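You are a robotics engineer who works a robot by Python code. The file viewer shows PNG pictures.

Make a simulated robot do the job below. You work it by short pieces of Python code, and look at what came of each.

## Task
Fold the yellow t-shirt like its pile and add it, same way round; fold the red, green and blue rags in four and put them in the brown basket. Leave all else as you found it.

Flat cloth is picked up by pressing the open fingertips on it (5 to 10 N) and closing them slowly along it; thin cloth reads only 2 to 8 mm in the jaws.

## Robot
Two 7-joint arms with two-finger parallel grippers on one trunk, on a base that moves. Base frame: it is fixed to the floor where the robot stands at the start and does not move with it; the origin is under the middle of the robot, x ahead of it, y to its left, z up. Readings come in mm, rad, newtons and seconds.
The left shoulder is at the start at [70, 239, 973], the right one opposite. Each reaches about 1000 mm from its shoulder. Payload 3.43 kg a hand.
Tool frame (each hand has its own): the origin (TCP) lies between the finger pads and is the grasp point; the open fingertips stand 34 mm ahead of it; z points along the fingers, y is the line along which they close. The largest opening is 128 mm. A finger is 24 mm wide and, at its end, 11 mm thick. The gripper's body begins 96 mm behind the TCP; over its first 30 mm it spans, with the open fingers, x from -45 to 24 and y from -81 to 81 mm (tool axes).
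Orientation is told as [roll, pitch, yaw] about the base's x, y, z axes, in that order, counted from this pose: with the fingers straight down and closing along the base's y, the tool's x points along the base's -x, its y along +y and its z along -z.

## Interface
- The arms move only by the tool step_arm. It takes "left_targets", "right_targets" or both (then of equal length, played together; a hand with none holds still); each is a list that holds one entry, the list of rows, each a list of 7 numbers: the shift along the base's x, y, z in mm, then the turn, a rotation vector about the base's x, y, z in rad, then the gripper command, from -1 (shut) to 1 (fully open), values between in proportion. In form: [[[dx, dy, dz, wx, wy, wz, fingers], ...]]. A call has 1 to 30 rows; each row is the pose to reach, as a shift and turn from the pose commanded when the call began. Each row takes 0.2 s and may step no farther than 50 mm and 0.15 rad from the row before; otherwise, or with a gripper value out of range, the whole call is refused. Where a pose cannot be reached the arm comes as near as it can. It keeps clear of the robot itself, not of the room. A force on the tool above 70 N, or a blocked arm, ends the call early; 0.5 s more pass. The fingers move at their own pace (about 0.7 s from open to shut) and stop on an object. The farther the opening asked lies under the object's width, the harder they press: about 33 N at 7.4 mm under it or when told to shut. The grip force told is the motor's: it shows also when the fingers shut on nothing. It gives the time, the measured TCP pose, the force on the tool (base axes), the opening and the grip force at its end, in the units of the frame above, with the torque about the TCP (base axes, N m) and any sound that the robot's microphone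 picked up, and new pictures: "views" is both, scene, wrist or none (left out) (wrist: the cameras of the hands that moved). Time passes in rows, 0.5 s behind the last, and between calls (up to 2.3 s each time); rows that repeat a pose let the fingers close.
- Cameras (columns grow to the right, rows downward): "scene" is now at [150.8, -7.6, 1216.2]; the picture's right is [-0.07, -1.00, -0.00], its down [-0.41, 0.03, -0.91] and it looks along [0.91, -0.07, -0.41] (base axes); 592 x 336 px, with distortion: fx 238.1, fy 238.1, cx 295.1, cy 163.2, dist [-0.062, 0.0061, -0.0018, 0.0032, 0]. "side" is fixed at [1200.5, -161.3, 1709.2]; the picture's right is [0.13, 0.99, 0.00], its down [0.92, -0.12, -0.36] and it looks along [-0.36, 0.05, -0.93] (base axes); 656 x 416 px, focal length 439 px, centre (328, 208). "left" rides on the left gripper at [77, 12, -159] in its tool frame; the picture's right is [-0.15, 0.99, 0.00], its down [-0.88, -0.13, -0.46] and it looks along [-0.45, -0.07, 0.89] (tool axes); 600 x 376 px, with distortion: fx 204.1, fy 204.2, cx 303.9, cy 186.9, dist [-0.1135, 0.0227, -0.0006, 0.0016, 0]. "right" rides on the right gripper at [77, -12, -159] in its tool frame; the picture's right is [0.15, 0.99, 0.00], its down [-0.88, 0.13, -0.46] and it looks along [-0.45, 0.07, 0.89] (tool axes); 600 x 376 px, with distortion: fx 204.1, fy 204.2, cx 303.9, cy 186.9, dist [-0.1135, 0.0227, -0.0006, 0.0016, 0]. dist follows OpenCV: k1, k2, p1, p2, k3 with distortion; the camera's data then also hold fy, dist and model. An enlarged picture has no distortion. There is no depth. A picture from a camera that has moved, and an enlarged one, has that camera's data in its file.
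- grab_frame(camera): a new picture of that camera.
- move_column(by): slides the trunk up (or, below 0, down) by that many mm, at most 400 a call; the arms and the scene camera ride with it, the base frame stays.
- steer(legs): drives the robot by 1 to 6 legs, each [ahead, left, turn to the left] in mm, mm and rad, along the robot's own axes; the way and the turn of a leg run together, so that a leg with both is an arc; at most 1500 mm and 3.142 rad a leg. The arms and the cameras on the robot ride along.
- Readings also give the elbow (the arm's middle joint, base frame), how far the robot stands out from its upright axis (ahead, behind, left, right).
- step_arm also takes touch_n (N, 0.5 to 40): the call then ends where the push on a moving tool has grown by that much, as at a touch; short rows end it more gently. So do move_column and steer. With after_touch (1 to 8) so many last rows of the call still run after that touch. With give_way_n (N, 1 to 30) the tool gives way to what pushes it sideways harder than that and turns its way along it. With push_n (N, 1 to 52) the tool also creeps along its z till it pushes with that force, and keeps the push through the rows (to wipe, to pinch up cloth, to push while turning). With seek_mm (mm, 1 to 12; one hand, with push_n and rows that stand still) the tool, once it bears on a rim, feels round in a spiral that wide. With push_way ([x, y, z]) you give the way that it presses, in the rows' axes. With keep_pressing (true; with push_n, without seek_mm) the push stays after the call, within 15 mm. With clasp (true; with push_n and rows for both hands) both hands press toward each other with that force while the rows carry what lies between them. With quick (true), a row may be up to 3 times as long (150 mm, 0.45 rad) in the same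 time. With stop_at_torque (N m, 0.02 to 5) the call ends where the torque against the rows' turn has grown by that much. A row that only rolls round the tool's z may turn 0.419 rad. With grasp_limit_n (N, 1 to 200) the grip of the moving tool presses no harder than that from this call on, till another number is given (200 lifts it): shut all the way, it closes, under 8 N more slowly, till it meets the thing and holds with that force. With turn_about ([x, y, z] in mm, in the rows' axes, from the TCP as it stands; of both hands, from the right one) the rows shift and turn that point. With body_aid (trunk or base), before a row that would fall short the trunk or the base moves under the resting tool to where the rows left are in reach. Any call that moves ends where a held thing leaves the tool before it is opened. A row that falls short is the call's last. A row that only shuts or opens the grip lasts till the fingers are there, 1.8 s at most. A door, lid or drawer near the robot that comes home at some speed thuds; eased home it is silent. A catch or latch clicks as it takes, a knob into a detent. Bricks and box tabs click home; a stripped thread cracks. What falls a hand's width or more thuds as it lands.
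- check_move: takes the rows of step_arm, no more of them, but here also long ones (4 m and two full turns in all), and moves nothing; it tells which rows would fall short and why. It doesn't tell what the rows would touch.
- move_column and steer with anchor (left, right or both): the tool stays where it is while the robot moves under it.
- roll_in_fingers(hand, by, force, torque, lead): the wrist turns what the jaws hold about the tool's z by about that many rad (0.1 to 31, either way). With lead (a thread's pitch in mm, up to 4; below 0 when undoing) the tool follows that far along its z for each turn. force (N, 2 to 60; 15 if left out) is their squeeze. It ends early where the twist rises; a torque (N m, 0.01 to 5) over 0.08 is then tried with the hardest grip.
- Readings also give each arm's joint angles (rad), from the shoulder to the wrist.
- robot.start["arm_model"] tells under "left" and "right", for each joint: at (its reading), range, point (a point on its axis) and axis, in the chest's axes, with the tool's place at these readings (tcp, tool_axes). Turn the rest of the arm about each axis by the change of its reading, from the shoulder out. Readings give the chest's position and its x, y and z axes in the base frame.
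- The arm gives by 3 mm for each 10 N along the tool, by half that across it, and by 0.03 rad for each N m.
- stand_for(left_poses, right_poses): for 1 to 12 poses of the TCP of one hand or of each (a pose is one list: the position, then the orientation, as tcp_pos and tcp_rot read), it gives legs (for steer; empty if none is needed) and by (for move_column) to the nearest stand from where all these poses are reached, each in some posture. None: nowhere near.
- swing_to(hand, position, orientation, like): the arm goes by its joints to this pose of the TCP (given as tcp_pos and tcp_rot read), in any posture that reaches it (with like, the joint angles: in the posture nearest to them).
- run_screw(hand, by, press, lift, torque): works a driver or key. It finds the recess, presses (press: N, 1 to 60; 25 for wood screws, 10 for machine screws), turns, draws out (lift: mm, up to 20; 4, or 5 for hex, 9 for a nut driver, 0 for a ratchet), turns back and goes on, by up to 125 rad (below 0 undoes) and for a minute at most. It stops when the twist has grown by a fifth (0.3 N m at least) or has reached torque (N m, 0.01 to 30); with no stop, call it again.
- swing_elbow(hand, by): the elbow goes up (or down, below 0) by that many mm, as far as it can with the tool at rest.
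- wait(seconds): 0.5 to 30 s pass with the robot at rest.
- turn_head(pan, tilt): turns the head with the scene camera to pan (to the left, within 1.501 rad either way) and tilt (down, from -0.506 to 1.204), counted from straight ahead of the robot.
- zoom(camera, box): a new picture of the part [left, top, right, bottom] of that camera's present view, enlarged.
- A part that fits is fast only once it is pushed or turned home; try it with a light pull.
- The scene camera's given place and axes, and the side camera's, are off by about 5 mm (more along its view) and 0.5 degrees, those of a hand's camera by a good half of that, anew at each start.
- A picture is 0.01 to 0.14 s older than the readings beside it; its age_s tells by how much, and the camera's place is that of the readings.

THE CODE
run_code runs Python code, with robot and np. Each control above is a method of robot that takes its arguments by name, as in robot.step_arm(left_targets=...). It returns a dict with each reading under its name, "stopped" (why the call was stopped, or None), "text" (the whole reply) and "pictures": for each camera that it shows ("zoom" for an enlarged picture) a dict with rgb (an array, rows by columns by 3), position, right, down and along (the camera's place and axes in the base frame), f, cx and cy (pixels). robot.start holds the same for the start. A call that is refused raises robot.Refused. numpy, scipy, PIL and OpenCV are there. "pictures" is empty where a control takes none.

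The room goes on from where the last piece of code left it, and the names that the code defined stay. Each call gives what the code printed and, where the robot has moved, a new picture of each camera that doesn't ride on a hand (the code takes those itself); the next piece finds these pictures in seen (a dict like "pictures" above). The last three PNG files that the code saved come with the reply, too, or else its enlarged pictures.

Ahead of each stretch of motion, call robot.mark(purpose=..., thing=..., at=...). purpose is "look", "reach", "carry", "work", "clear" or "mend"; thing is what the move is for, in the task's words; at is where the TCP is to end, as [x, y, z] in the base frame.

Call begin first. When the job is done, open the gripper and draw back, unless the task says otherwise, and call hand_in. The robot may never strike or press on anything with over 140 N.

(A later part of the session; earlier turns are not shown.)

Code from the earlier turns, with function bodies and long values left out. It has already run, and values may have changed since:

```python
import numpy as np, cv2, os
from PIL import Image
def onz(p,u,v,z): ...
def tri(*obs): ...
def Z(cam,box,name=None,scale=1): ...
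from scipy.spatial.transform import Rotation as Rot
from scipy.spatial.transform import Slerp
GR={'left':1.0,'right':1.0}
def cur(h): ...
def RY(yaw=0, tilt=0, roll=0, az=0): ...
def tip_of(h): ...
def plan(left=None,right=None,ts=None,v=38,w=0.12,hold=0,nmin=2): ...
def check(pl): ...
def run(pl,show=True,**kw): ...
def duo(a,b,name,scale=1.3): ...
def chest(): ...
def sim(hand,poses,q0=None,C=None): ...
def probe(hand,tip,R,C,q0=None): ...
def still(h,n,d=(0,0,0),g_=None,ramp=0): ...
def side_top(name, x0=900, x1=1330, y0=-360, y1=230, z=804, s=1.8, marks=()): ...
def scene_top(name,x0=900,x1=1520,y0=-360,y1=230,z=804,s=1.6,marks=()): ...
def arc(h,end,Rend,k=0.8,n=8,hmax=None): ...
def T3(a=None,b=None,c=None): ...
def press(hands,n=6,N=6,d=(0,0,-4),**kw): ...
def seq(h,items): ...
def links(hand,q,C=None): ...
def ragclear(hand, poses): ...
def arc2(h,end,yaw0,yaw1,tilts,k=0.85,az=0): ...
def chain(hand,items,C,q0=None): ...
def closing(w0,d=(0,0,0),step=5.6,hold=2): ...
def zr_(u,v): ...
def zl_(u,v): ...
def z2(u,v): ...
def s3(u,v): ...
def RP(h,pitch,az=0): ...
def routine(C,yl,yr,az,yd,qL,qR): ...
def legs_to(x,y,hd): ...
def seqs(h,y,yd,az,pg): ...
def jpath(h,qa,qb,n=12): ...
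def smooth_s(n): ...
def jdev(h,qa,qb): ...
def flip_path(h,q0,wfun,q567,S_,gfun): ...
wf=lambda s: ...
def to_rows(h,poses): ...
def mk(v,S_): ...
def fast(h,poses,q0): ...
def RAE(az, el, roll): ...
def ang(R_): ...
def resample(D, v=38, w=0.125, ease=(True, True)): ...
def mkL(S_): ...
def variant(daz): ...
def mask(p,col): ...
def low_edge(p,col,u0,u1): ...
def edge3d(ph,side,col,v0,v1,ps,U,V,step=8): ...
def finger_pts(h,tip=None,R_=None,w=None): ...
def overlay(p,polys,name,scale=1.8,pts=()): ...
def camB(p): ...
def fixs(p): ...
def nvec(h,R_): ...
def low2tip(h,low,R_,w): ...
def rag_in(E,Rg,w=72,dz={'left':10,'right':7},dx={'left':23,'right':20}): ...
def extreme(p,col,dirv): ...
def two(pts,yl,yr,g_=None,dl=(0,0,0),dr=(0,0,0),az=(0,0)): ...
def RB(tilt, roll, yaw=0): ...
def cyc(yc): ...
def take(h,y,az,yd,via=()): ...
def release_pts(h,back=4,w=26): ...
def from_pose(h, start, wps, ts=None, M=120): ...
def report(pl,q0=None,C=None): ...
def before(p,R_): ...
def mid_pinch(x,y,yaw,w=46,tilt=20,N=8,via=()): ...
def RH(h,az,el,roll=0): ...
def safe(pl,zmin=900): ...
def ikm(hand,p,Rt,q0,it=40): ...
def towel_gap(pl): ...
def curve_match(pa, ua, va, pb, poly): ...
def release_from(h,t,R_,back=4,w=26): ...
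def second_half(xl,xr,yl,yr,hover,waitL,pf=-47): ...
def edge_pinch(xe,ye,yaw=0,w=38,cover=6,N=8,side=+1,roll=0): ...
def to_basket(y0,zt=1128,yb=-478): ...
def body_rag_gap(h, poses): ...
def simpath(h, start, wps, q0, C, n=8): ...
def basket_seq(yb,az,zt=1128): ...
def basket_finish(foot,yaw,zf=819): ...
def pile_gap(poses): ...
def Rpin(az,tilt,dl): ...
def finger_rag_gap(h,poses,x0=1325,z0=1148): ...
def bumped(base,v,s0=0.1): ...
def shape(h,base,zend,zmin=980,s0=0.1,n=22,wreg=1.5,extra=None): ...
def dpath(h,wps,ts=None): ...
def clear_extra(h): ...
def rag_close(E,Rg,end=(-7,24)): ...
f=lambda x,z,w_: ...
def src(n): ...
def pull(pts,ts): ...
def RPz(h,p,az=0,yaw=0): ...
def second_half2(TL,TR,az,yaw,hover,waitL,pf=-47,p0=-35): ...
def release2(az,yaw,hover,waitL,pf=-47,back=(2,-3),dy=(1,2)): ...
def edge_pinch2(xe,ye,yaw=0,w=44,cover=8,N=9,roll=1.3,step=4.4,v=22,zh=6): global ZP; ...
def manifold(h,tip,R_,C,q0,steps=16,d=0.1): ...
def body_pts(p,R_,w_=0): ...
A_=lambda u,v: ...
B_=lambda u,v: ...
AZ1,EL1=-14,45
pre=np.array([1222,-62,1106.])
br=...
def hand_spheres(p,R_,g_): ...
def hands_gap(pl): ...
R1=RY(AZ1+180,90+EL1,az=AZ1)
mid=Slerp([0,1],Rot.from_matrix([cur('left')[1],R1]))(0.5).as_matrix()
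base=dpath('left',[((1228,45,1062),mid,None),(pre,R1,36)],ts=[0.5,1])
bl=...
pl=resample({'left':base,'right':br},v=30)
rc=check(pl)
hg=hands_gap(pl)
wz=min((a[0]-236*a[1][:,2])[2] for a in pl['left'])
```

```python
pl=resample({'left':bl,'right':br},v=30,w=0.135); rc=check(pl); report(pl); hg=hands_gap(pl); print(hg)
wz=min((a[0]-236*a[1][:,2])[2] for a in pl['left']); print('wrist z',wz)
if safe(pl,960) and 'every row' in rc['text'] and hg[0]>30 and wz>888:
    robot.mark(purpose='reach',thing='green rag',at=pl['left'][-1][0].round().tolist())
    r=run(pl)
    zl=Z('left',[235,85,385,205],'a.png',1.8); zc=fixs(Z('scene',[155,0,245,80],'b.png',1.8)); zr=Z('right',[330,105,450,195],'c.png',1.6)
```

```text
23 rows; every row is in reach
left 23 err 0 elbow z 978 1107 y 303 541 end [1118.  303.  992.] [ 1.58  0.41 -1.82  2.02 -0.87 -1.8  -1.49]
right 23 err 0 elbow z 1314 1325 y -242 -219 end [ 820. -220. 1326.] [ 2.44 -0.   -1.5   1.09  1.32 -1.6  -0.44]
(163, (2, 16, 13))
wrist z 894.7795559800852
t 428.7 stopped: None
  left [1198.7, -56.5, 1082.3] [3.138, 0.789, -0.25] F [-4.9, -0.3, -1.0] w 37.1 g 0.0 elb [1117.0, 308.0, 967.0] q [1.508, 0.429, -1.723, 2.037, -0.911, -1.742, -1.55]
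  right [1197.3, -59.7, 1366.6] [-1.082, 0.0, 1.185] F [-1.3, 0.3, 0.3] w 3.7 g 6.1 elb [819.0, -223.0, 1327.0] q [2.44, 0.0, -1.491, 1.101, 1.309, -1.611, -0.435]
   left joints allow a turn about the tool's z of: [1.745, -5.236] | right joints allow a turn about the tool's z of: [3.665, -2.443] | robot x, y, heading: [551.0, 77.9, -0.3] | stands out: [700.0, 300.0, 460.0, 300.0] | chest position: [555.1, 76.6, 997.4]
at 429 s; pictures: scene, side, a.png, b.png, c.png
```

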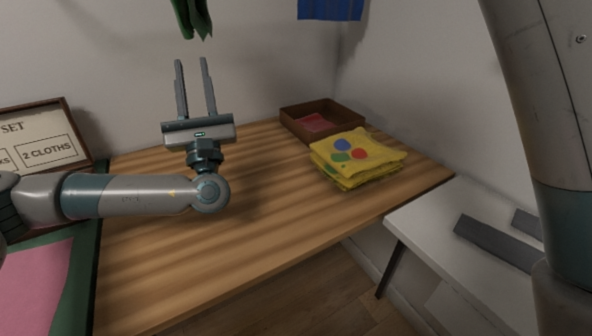

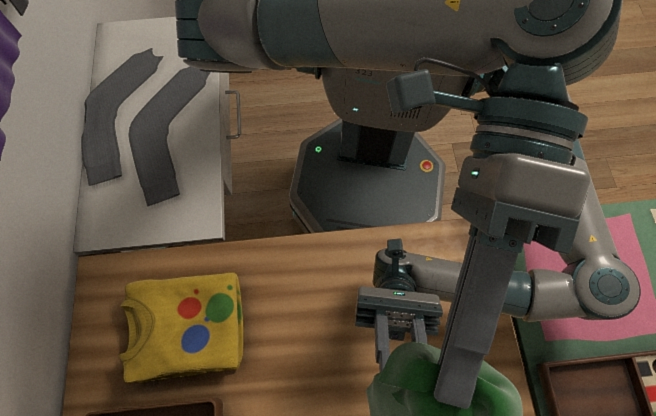

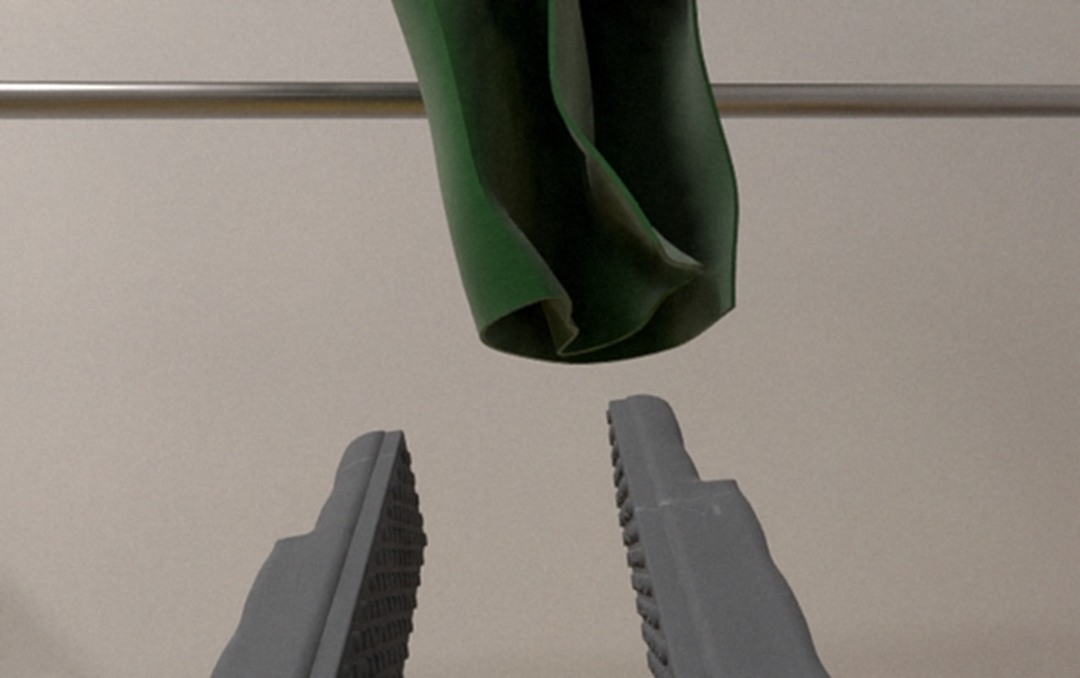

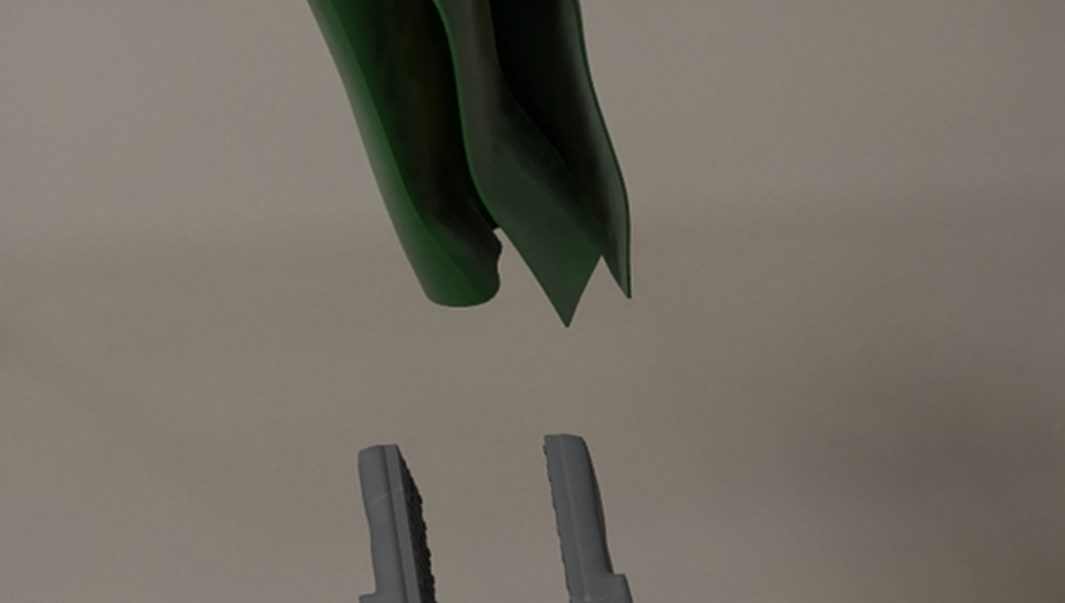

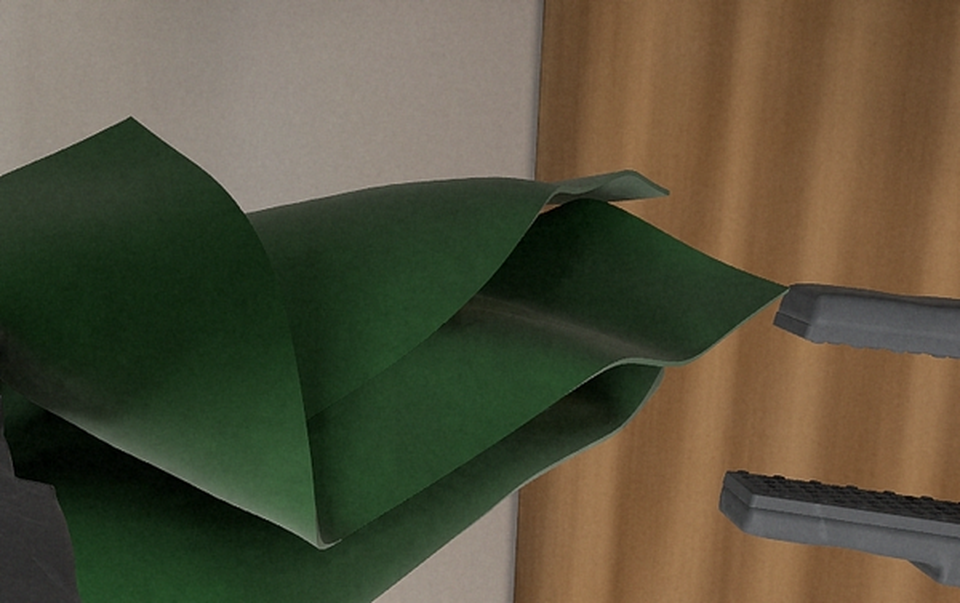

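```python
zl=Z('left',[288,125,352,165],'a.png',1.9)
zc=fixs(Z('scene',[178,15,218,45],'b.png',1.9))
from scipy import ndimage
im=zl['rgb'].astype(float); Image.fromarray(np.clip((im/255)**0.5*255*1.1,0,255).astype(np.uint8)).resize((int(600*1.9),int(376*1.9)),Image.LANCZOS).save('a.png')
im=zc['rgb'].astype(float); Image.fromarray(np.clip((im/255)**0.5*255*1.1,0,255).astype(np.uint8)).resize((int(592*1.9),int(336*1.9)),Image.LANCZOS).save('b.png')
```

```text
at 429 s; pictures: a.png, b.png
```

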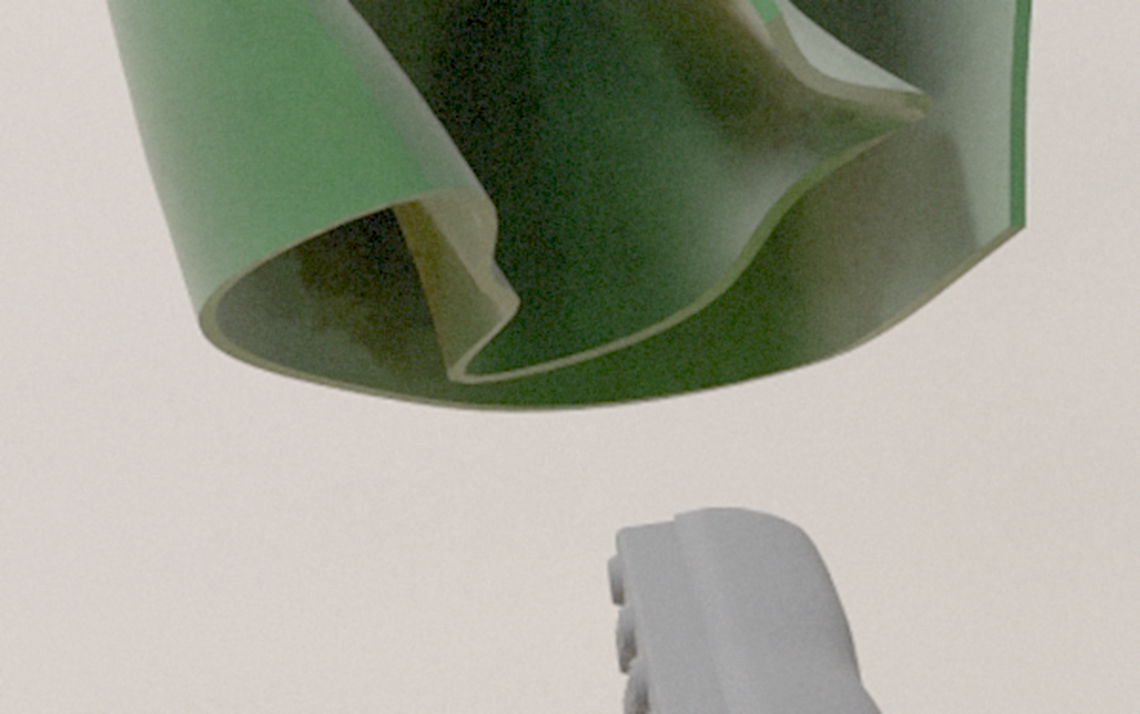

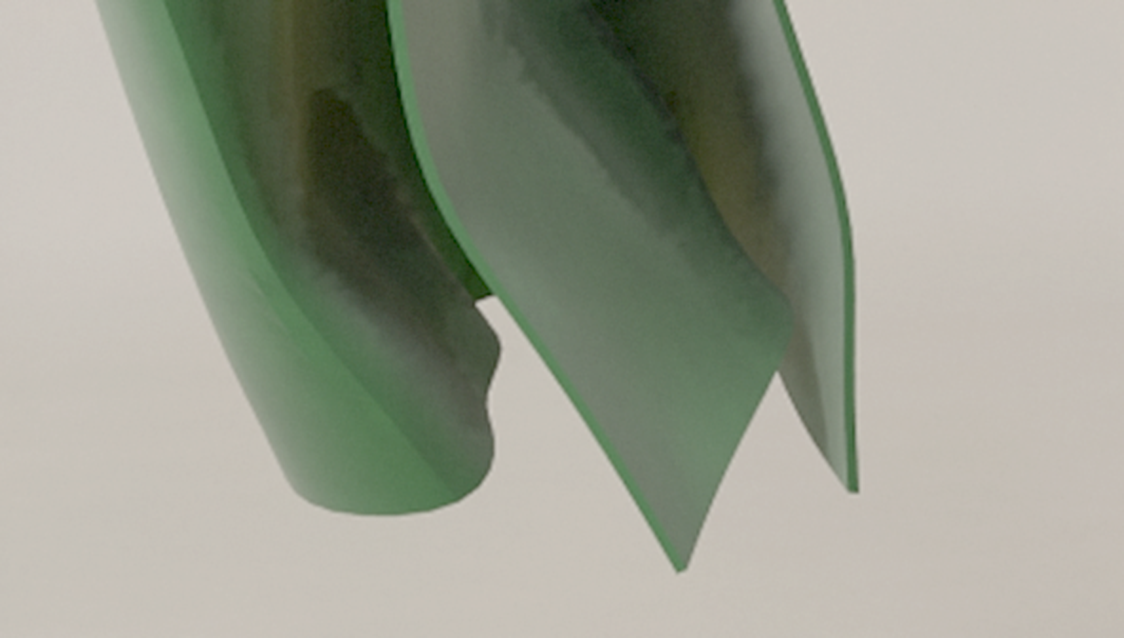

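```python
A_=lambda u,v:(zl,u/1.9,v/1.9); B_=lambda u,v:(zc,u/1.9,v/1.9)
print('inner',tri(A_(926,103),B_(681,571)),'outer',tri(A_(1018,226),B_(853,491)))
poly=np.array([(290,485),(310,505),(345,514),(400,515),(450,503),(480,485),(494,450),(487,400),(500,350),(476,303)])/1.9
for a in ((225,283),(280,250),(340,222),(400,200),(450,190),(485,208),(490,262),(516,303),(490,335),(456,375)): print(a,curve_match(zl,a[0]/1.9,a[1]/1.9,zc,poly))
outer=[(1018,226),(940,287),(860,345),(760,380),(650,402),(530,410),(400,400),(290,373),(225,350),(205,322),(225,283),(280,250),(340,222),(400,200),(450,190)]
inner=[(450,190),(485,208),(490,262),(516,303),(490,335),(456,375),(520,373),(620,342),(700,305),(740,265),(790,195),(850,150),(926,103)]
for zb in (1148,1153,1158):
    def curve(L,za,ze):
        s=np.linspace(0,1,len(L)); zz=za+(ze-za)*s+(zb-1148)*np.sin(np.pi*s)
        return np.array([onz(zl,u/1.9,v/1.9,z_) for (u,v),z_ in zip(L,zz)])
    O=curve(outer,1147,1148); I=curve(inner,1148,1144)
    print(zb,np.linalg.norm(np.diff(O,axis=0),axis=1).sum().round(),np.linalg.norm(np.diff(I,axis=0),axis=1).sum().round()); print(O[:,:2].round().tolist()); print(I[:,:2].round().tolist())
print(zl['position'],tip_of('left'))
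```

```text
inner (array([1205.9213501 ,  -97.58750394, 1141.58009201]), [5.3, 5.3]) outer (array([1226.93733876, -116.30817532, 1145.86325853]), [0.7, 0.7])
(225, 283) (array([1234.,  -66., 1147.]), np.float64(0.7))
(280, 250) (array([1231.,  -69., 1147.]), np.float64(0.2))
(340, 222) (array([1228.,  -72., 1147.]), np.float64(0.7))
(400, 200) (array([1227.,  -76., 1148.]), np.float64(0.2))
(450, 190) (array([1229.,  -80., 1150.]), np.float64(0.4))
(485, 208) (array([1244.,  -86., 1158.]), np.float64(0.4))
(490, 262) (array([1251.,  -88., 1158.]), np.float64(0.9))
(516, 303) (array([1256.,  -91., 1158.]), np.float64(11.0))
(490, 335) (array([1259.,  -90., 1157.]), np.float64(1.1))
(456, 375) (array([1249.,  -84., 1148.]), np.float64(0.3))
1148 91.0 68.0
[[1229.0, -118.0], [1236.0, -115.0], [1244.0, -112.0], [1249.0, -106.0], [1252.0, -99.0], [1253.0, -90.0], [1251.0, -80.0], [1247.0, -72.0], [1244.0, -67.0], [1241.0, -65.0], [1236.0, -66.0], [1232.0, -69.0], [1229.0, -73.0], [1227.0, -76.0], [1226.0, -79.0]]
[[1226.0, -79.0], [1227.0, -82.0], [1233.0, -83.0], [1238.0, -86.0], [1241.0, -85.0], [1246.0, -83.0], [1245.0, -87.0], [1241.0, -93.0], [1235.0, -98.0], [1230.0, -99.0], [1221.0, -100.0], [1216.0, -102.0], [1210.0, -105.0]]
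1153 103.0 85.0
[[1229.0, -118.0], [1238.0, -116.0], [1248.0, -113.0], [1254.0, -108.0], [1259.0, -101.0], [1261.0, -92.0], [1260.0, -82.0], [1256.0, -74.0], [1253.0, -69.0], [1248.0, -67.0], [1242.0, -67.0], [1237.0, -70.0], [1232.0, -73.0], [1228.0, -76.0], [1226.0, -79.0]]
[[1226.0, -79.0], [1229.0, -82.0], [1237.0, -84.0], [1244.0, -87.0], [1249.0, -87.0], [1254.0, -85.0], [1254.0, -90.0], [1249.0, -96.0], [1243.0, -100.0], [1236.0, -101.0], [1225.0, -101.0], [1218.0, -103.0], [1210.0, -105.0]]
1158 117.0 103.0
[[1229.0, -118.0], [1240.0, -117.0], [1252.0, -115.0], [1260.0, -110.0], [1266.0, -103.0], [1269.0, -95.0], [1268.0, -84.0], [1265.0, -75.0], [1261.0, -70.0], [1256.0, -68.0], [1249.0, -68.0], [1242.0, -71.0], [1236.0, -74.0], [1230.0, -77.0], [1226.0, -79.0]]
[[1226.0, -79.0], [1231.0, -83.0], [1241.0, -85.0], [1249.0, -89.0], [1256.0, -89.0], [1263.0, -88.0], [1263.0, -92.0], [1257.0, -99.0], [1250.0, -103.0], [1242.0, -103.0], [1229.0, -103.0], [1220.0, -104.0], [1210.0, -105.0]]
[1033.6  -28.3 1025.1] [1222.10805474  -62.35098853 1106.25472618]
at 429 s; pictures: none, as the robot has not moved
```

```python
for k in range(2):
    zl=Z('left',[270,115,370,178]); zc=fixs(Z('scene',[178,15,218,45]))
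    print(zl.get('age_s'),tri((zl,*extreme(zl,'green',(1,0.3))),(zc,*extreme(zc,'green',(1,0.25)))),extreme(zc,'green',(0,1)))
G1=np.array([1252,-75,1169.])
overlay(zl,finger_pts('left',G1-[0,0,22],R1,30)+finger_pts('left'),'a.png',1.9); overlay(zc,finger_pts('left',G1,R1,30),'b.png',1.9)
```

```text
0.043 (array([1221.98941921,  -97.21656003, 1148.2383567 ]), [17.2, 17.2]) (356.0, 299.0)
0.043 (array([1221.71338706,  -97.15922554, 1148.27811187]), [17.2, 17.2]) (357.0, 300.0)
at 429 s; pictures: a.png, b.png
```

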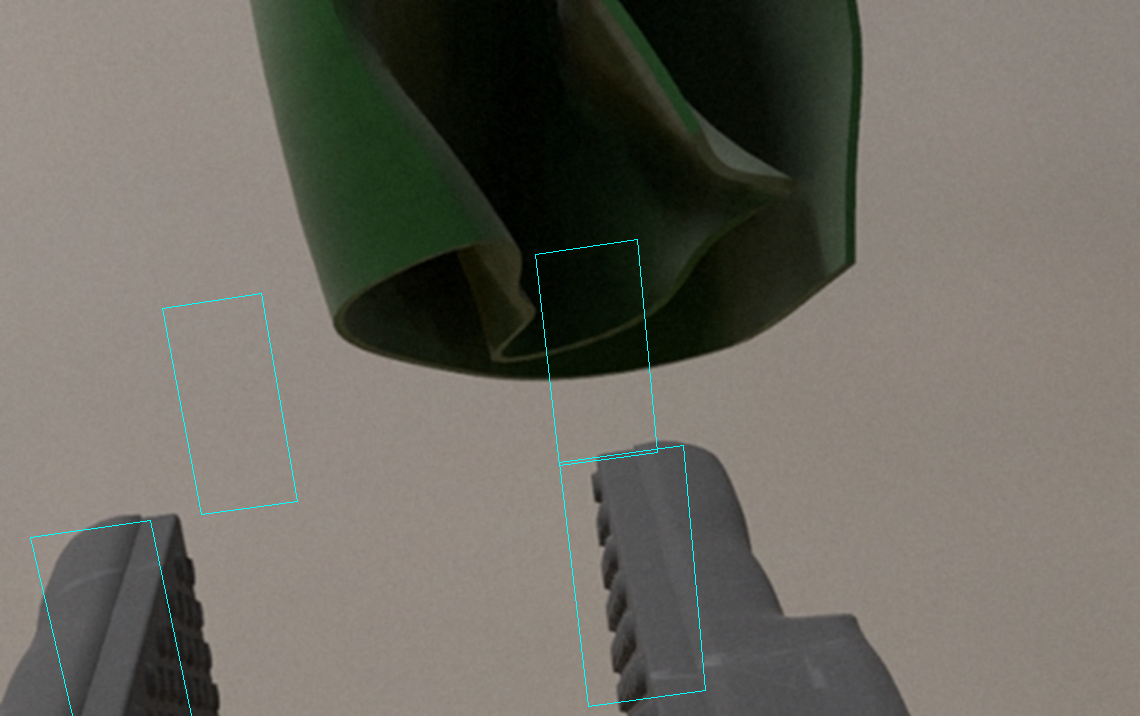

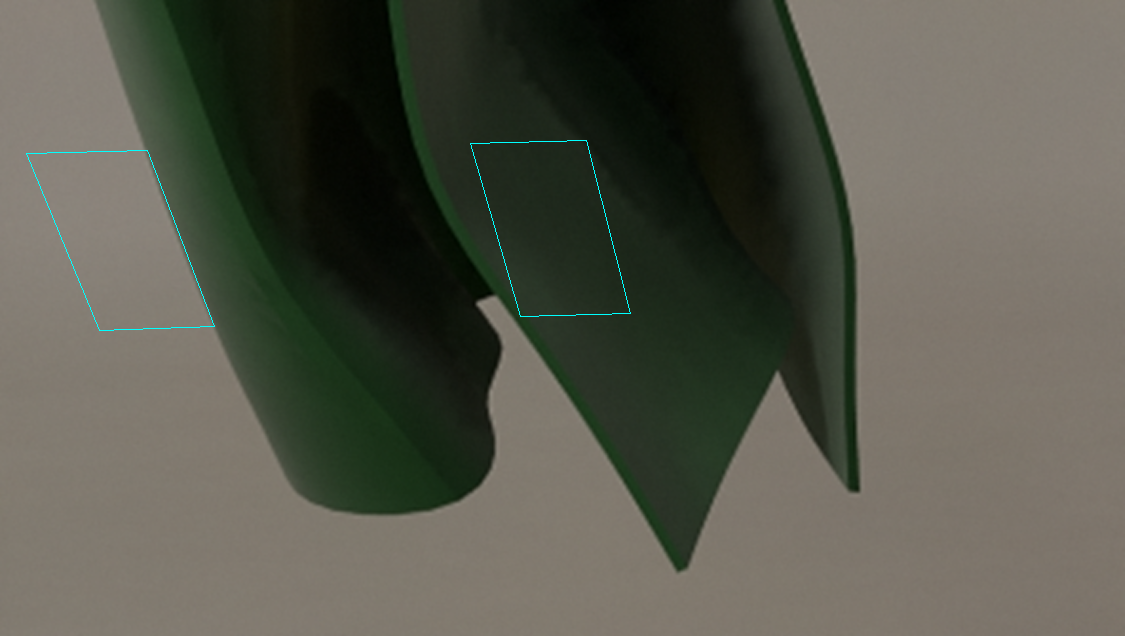

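```python
G1=np.array([1251,-73.5,1168.])
pl=plan(left=[((1243,-71,1134),R1,31),((1249,-73,1152),R1,30),(G1,R1,30)],ts=[.5,.75,1],v=12)
rc=check(pl); report(pl)
if 'every row' in rc['text'] and safe(pl,950):
    robot.mark(purpose='reach',thing='green rag',at=pl['left'][-1][0].round().tolist())
    r=run(pl)
    zl=Z('left',[255,125,365,215],'a.png',1.8); zc=fixs(Z('scene',[165,5,235,65],'b.png',1.8))
```

```text
8 rows; every row is in reach
left 8 err 0 elbow z 967 1003 y 305 308 end [1118.  306. 1004.] [ 1.59  0.42 -1.66  1.95 -0.79 -1.63 -1.52]
t 430.8 stopped: None
  left [1228.1, -67.6, 1143.4] [-3.14, 0.78, -0.244] F [-5.0, 0.1, -1.1] w 30.9 g 0.1 elb [1118.0, 306.0, 1005.0] q [1.597, 0.426, -1.658, 1.957, -0.799, -1.637, -1.527]
  right [1197.4, -59.8, 1366.5] [-1.082, 0.0, 1.185] F [-1.5, 0.2, 0.1] w 3.7 g 5.4 elb [819.0, -223.0, 1326.0] q [2.44, 0.0, -1.491, 1.101, 1.309, -1.611, -0.435]
   left joints allow a turn about the tool's z of: [2.094, -5.585] | robot x, y, heading: [551.0, 77.9, -0.3] | stands out: [720.0, 300.0, 450.0, 300.0] | chest position: [555.2, 76.6, 997.3]
at 431 s; pictures: scene, side, a.png, b.png
```

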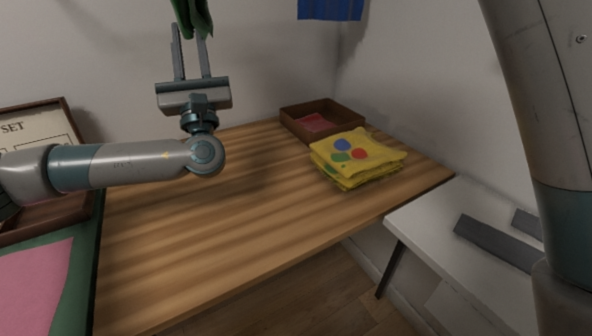

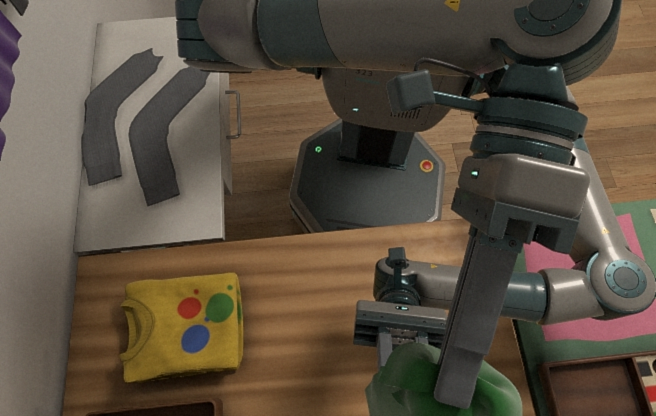

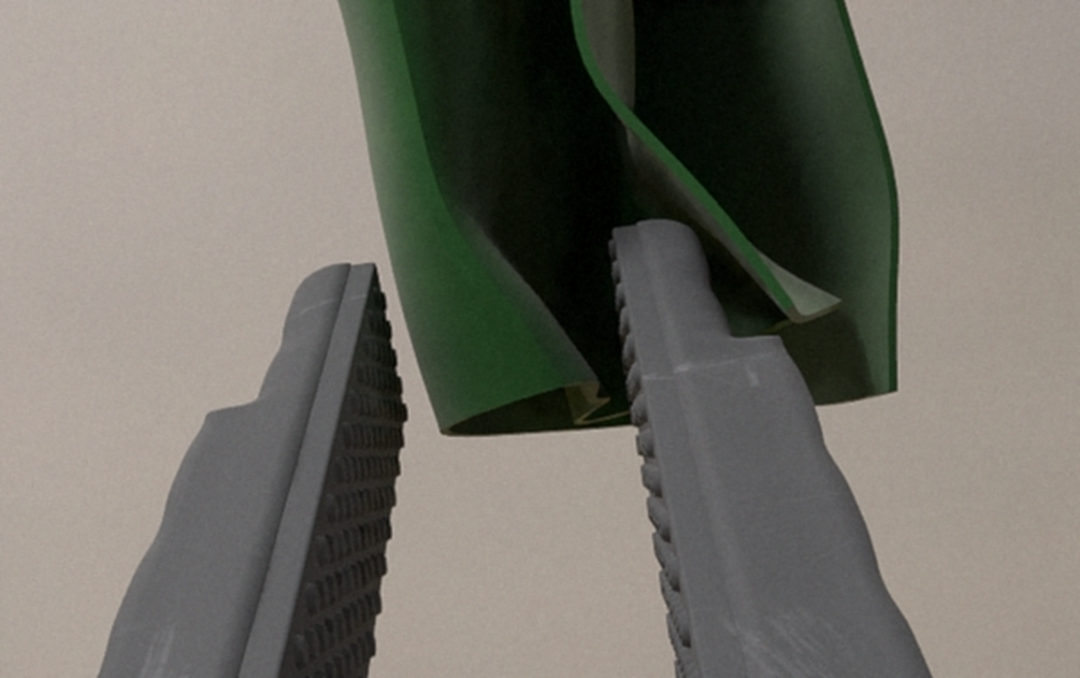

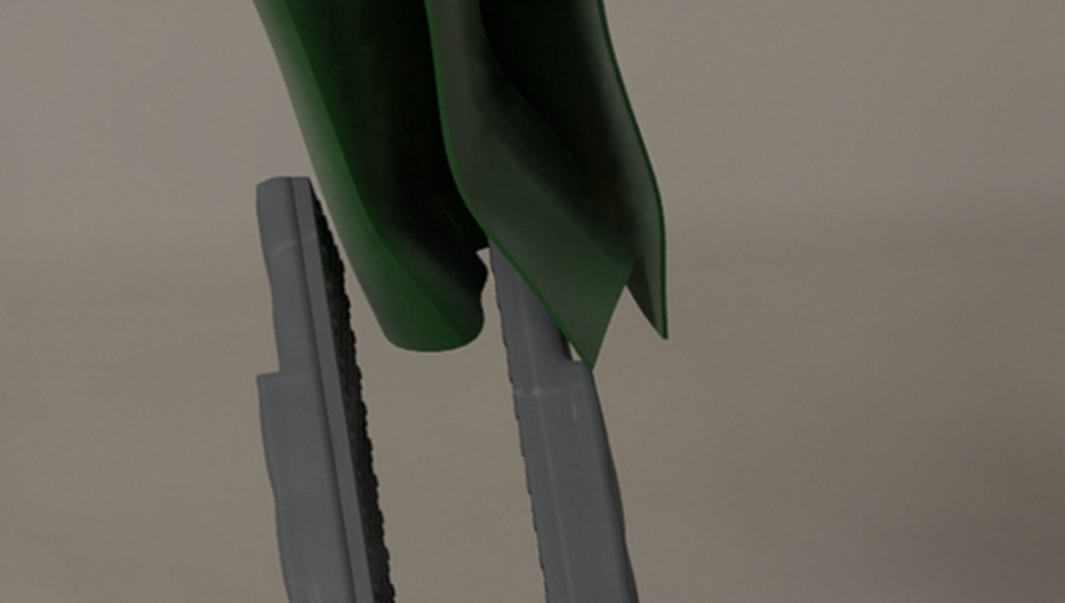

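```python
t=tip_of('left'); R_=cur('left')[1]
r=run({'left':seq('left',[(t+[0,-0.5,0],R1,20),(t+[0,-1,0],R1,10),(t+[0,-1,0],R1,0),(t+[0,-1,0],R1,0),(t+[0,-1,0],R1,0)])}); GR['left']=-1.0
zl=Z('left',[255,105,365,205],'a.png',1.8); zc=fixs(Z('scene',[165,5,235,65],'b.png',1.8))
```

```text
t 437.0 stopped: None
  left [1227.6, -68.1, 1143.9] [-3.138, 0.791, -0.243] F [-5.6, -0.1, -0.9] w 3.1 g 8.5 elb [1118.0, 306.0, 1006.0] q [1.599, 0.426, -1.655, 1.963, -0.787, -1.637, -1.534]
  right [1197.4, -59.8, 1366.5] [-1.082, 0.0, 1.185] F [-1.4, 0.2, 0.1] w 3.7 g 5.9 elb [819.0, -223.0, 1326.0] q [2.44, 0.0, -1.491, 1.101, 1.309, -1.611, -0.435]
   left joints allow a turn about the tool's z of: [2.094, -5.585] | robot x, y, heading: [551.0, 77.9, -0.3] | stands out: [720.0, 300.0, 450.0, 300.0] | chest position: [555.2, 76.6, 997.3]
at 437 s; pictures: scene, side, a.png, b.png
```

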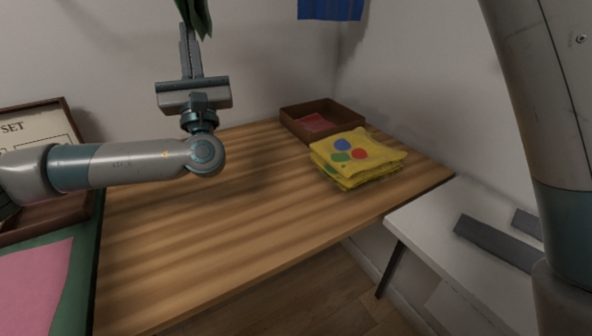

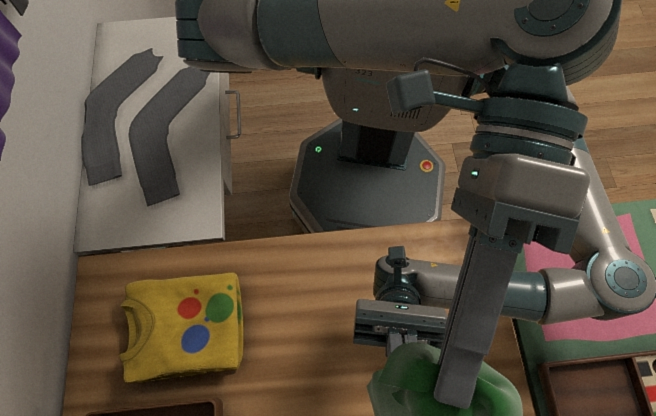

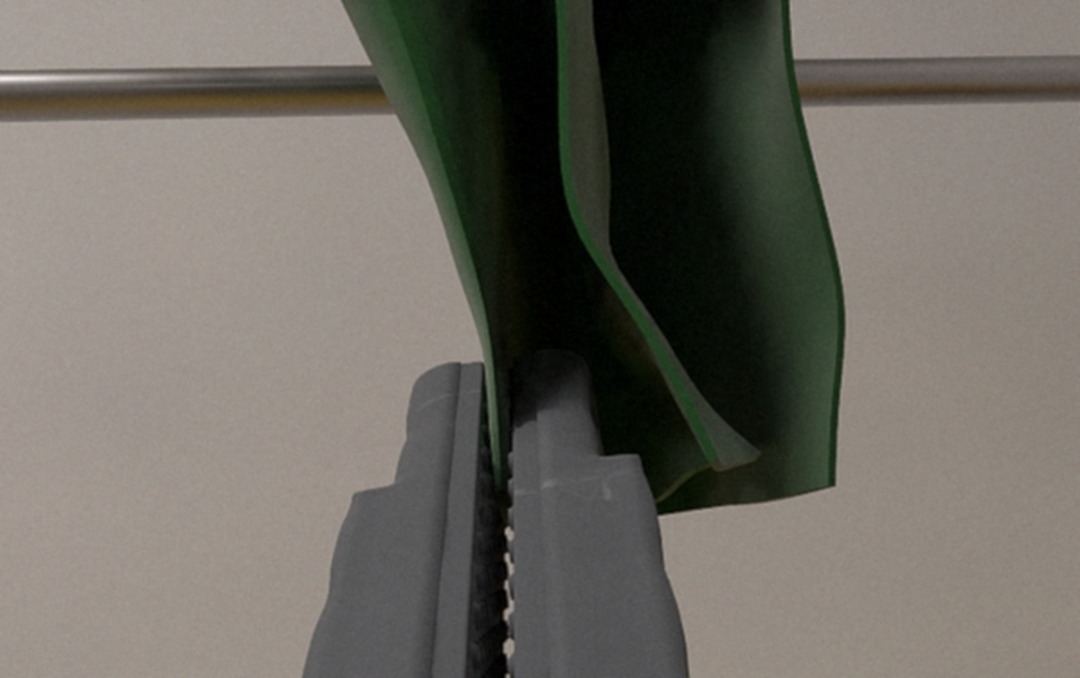

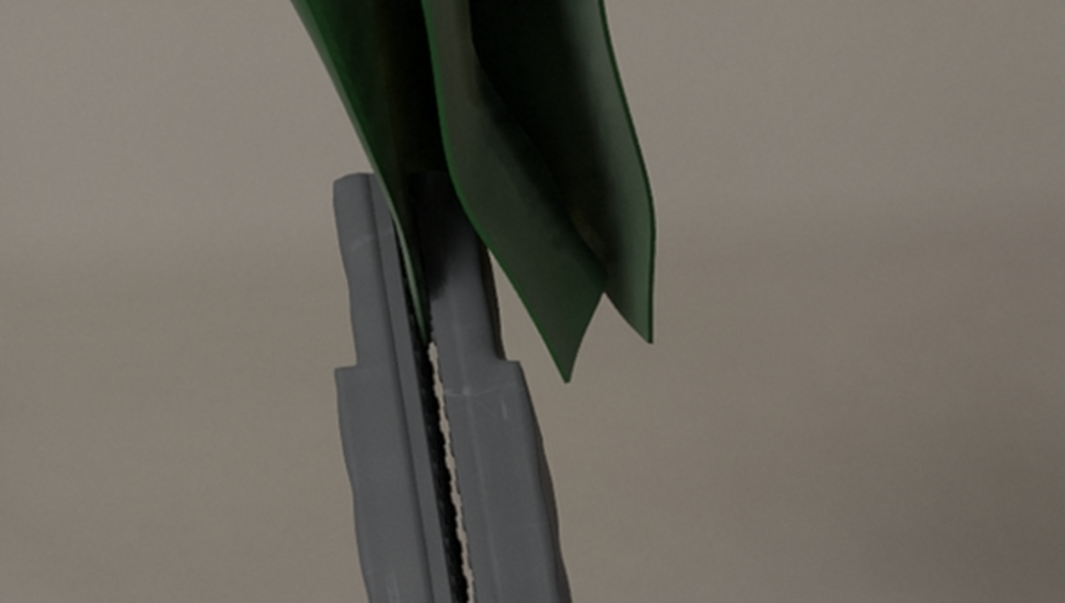

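```python
def RL(el,az=AZ1): return RY(az+180,90+el,az=az)
W=dict(left=[((1250,-66,1172),RL(36),None),((1243,-50,1172),RL(8,-18),None),((1234,-36,1168),RL(-25,-22),None),((1228,-30,1165),RL(-50,-24),None)],
       right=[((1240,-135,1315),RB(0,60,84),None),((1262,-178,1245),RB(0,57,94),None),((1270,-172,1160),RB(0,54,98),None),((1262,-150,1085),RB(0,52,100),None)])
pl=plan(**W,ts=[.22,.48,.76,1],v=28,w=0.125); rc=check(pl); report(pl); print(hands_gap(pl),towel_gap(pl),pile_gap(pl['right']))
tips=lambda P_:[(a[0]+34*a[1][:,2]) for a in P_]
print([round(float(np.linalg.norm(a-b))) for a,b in zip(tips(pl['left']),tips(pl['right']))])
print([a[0].round(2).tolist() for a in sim('left',pl['left'])][::3])
```

```text
17 rows; every row is in reach
left 17 err 0 elbow z 1005 1182 y 306 346 end [1076.  320. 1182.] [ 2.01  0.42 -1.15  1.58  1.37 -1.82 -2.14]
right 17 err 0 elbow z 1156 1321 y -436 -236 end [ 845. -437. 1157.] [ 1.97  0.47 -1.46  1.67  1.31 -1.18 -0.72]
(67, (14, 13, 14)) 66 244
[181, 174, 165, 158, 154, 153, 151, 148, 144, 141, 140, 140, 142, 143, 145, 147, 148]
[[1.6, 0.43, -1.65, 1.96, -0.76, -1.63, -1.53], [1.63, 0.45, -1.58, 2.06, -0.56, -1.65, -1.62], [1.71, 0.49, -1.39, 2.19, -0.02, -1.69, -1.74], [1.8, 0.51, -1.2, 2.14, 0.53, -1.72, -1.84], [1.88, 0.48, -1.08, 1.92, 0.98, -1.77, -1.99], [1.99, 0.43, -1.13, 1.63, 1.32, -1.82, -2.13]]
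at 437 s; pictures: scene, side
```

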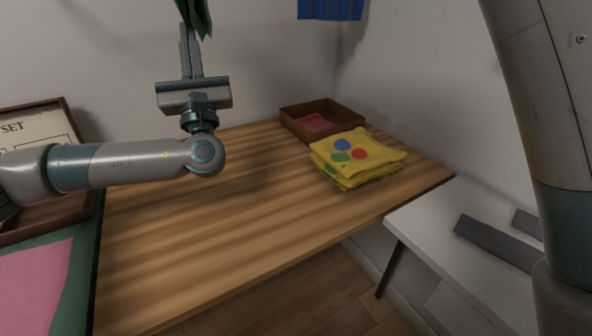

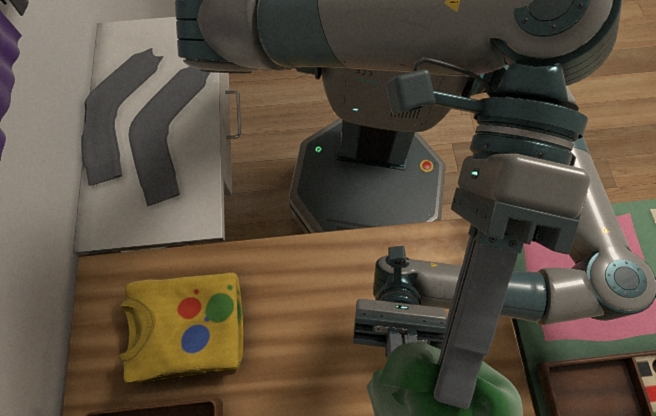

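```python
robot.mark(purpose='mend',thing='green rag',at=pl['left'][-1][0].round().tolist())
r=run(pl)
HR=robot.grab_frame(camera='right')['pictures']['right']; HL=robot.grab_frame(camera='left')['pictures']['left']; duo(HL,HR,'a.png'); zc=fixs(Z('scene',[130,0,300,130],'b.png',1.8))
```

```text
t 441.7 stopped: None
  left [1207.8, -22.5, 1191.5] [0.0, 0.705, 2.723] F [-2.3, -1.4, -2.4] w 3.1 g 8.1 elb [1067.0, 329.0, 1197.0] q [2.065, 0.44, -1.215, 1.599, 1.415, -1.768, -2.124]
  right [1235.6, -154.4, 1106.2] [-0.904, -0.002, 1.745] F [-1.7, -0.4, 1.4] w 3.7 g 5.8 elb [843.0, -437.0, 1161.0] q [1.988, 0.469, -1.461, 1.679, 1.323, -1.18, -0.712]
   left joints allow a turn about the tool's z of: [0.873, -5.061] | right joints allow a turn about the tool's z of: [4.363, -2.269] | robot x, y, heading: [551.0, 77.9, -0.3] | stands out: [760.0, 300.0, 480.0, 480.0] | chest position: [555.2, 75.9, 996.7]
at 442 s; pictures: scene, side, a.png, b.png
```

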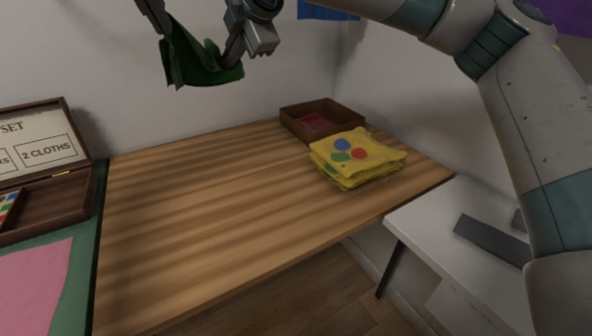

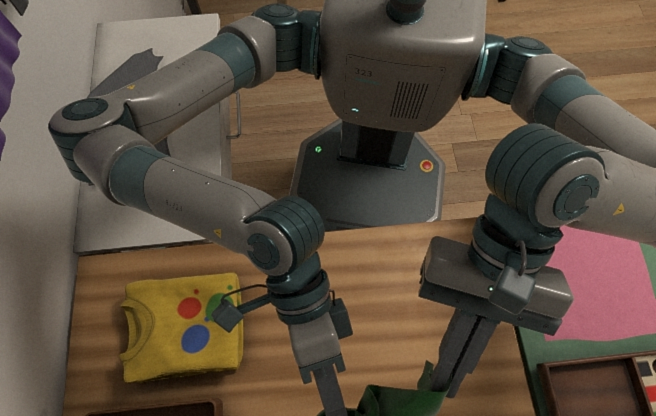

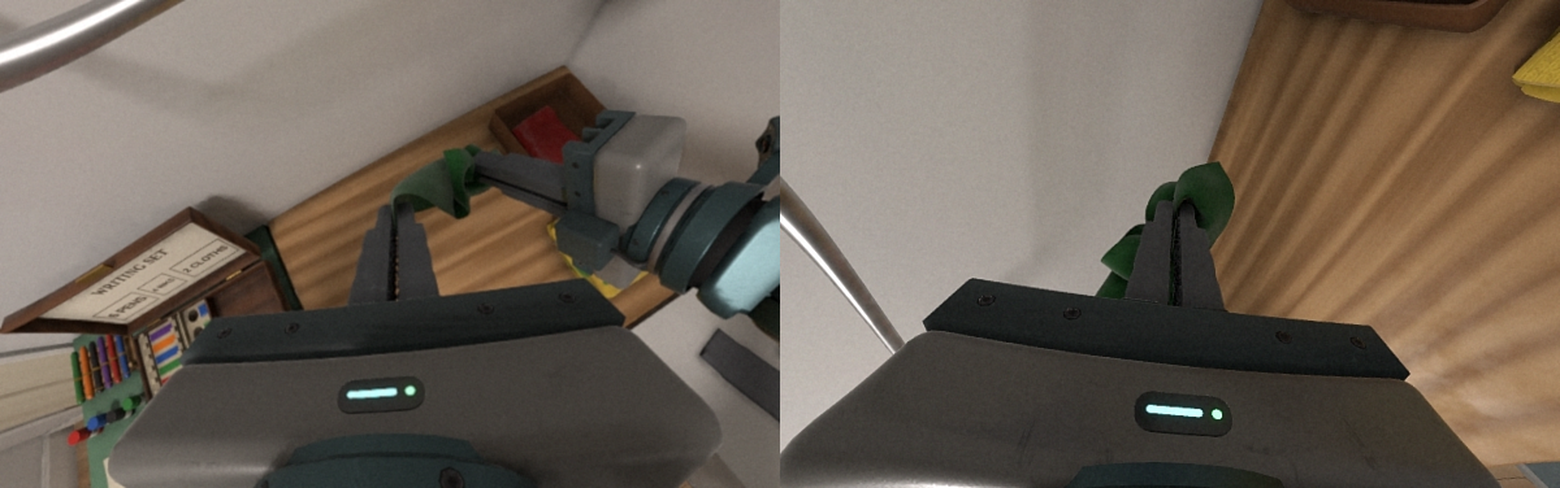

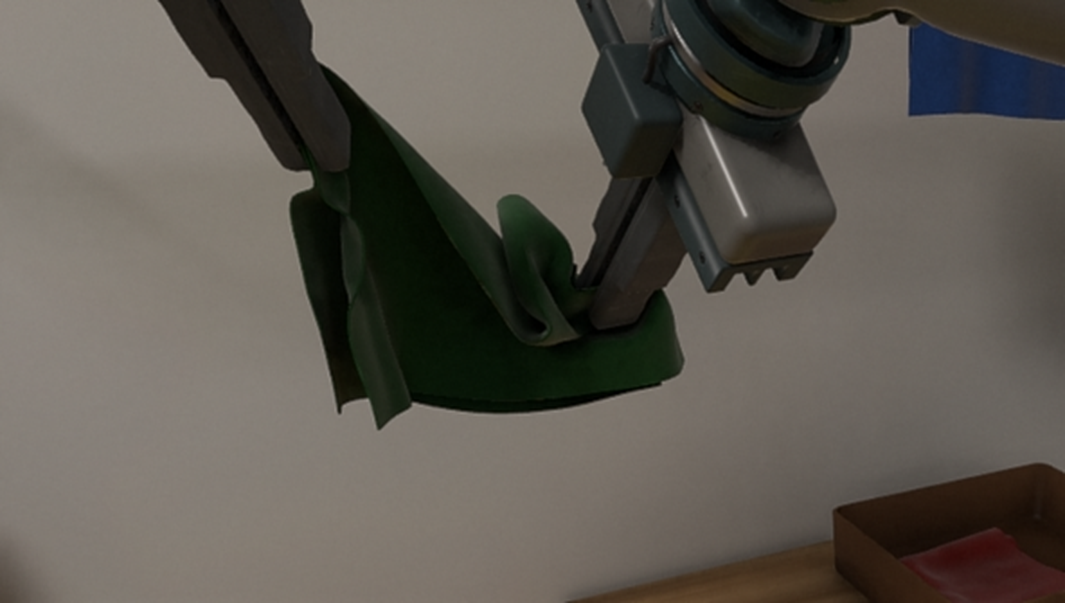

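```python
def bright(p,name,scale=1.9,g=0.55):
    im=p['rgb'].astype(float); I=Image.fromarray(np.clip((im/255)**g*255*1.1,0,255).astype(np.uint8)); I.resize((int(I.width*scale),int(I.height*scale)),Image.LANCZOS).save(name)
zc=fixs(Z('scene',[140,25,215,95])); bright(zc,'a.png',2.0)
zs=Z('side',[330,350,480,416]); bright(zs,'b.png',1.5)
```

```text
at 442 s; pictures: a.png, b.png
```

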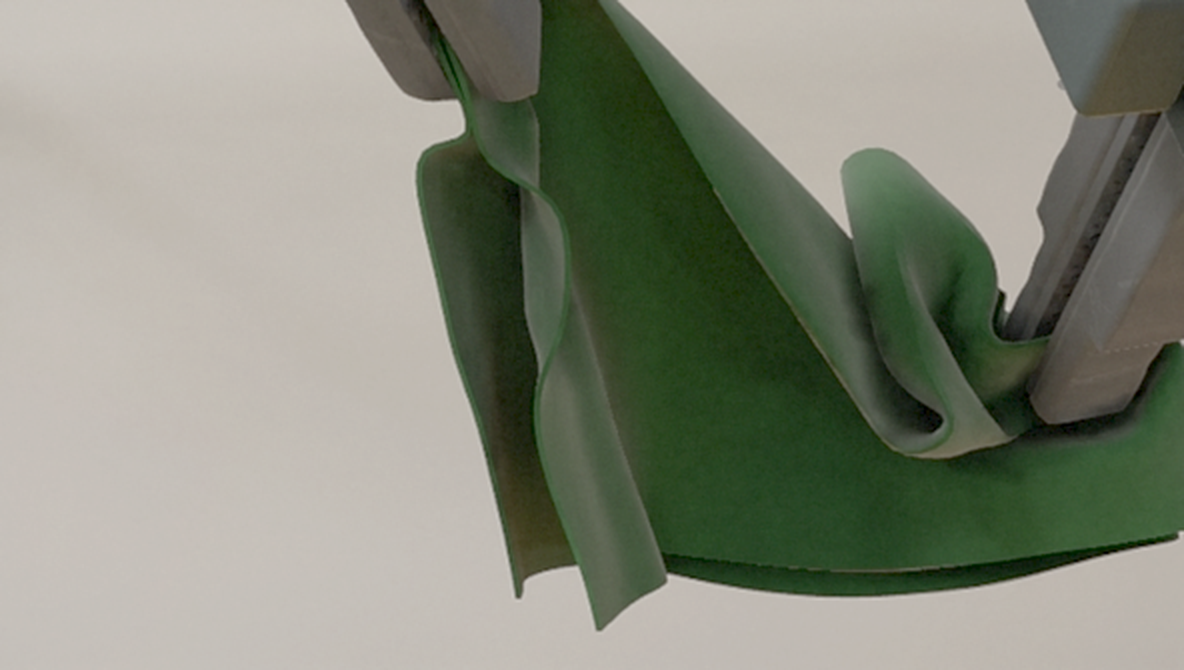

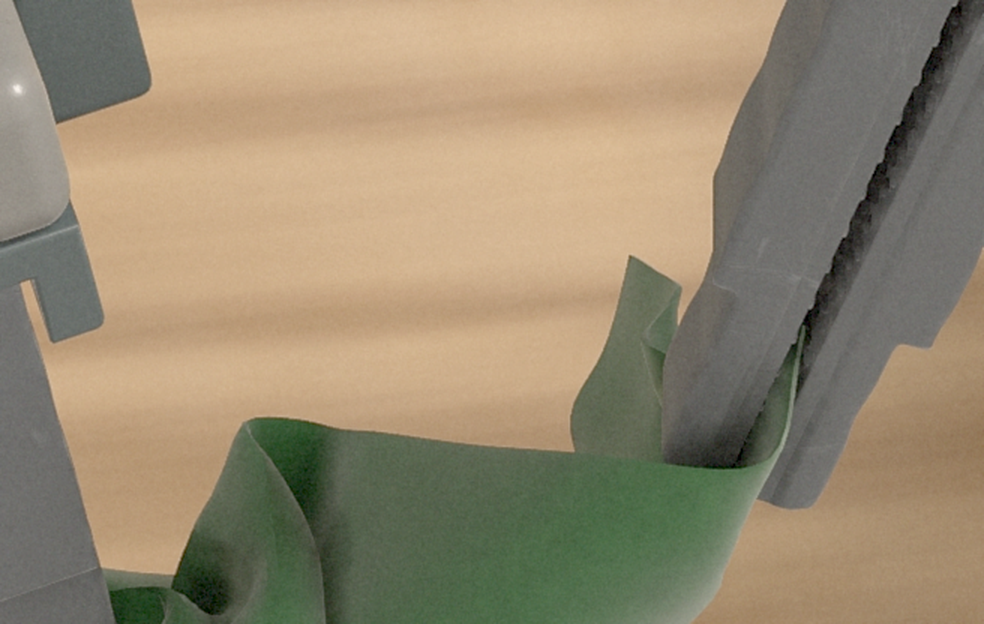

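```python
zc2=zc; print(tri((zs,630/1.5,256/1.5),(zc2,599/2.0,630/2.0)))
Rr=RB(0,52,100); zz=Rr[:,2]
t1=np.array([1268,-100,990.])
p1=plan(right=[((1266,-128,1035),Rr,None),(t1,Rr,None)],ts=[.5,1],v=20)
rel=[(t1,Rr,14),(t1-zz*4,Rr,28),(t1-zz*18+[0,-4,0],Rr,34),(t1-zz*40+[0,-12,0],Rr,38)]
R2=RY(0,85); pre2=np.array([1120,-45,1048.])
mid=Slerp([0,1],Rot.from_matrix([Rr,R2]))(0.45).as_matrix()
d2=from_pose('right',rel[-1],[((1165,-112,1035),mid,50),(pre2,R2,60)],ts=[0.45,1])
p2=resample({'right':d2},v=30,ease=(False,True))
pl={'right':p1['right']+seq('right',rel)+p2['right']}
rc=check(pl); report(pl); print(hands_gap(pl),towel_gap(pl),pile_gap(pl['right']))
print([tuple(int(b) for b in a[3].round()) for a in sim('right',pl['right'])][::2])
```

```text
(array([1195.62640728,  -21.44750993, 1060.55840742]), [1.0, 1.0])
27 rows; every row is in reach
right 27 err 0 elbow z 995 1156 y -486 -370 end [ 928. -370. 1018.] [ 1.6   0.25 -1.33  2.43  0.26 -1.91  1.45]
(44, (7, 0, 10)) 52 176
[(846, -436, 1156), (854, -434, 1144), (864, -429, 1131), (875, -421, 1120), (877, -420, 1118), (867, -428, 1124), (846, -453, 1124), (834, -473, 1104), (830, -484, 1082), (834, -486, 1058), (852, -472, 1035), (881, -441, 1014), (915, -393, 995), (928, -370, 1018)]
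at 442 s; pictures: scene, side
```

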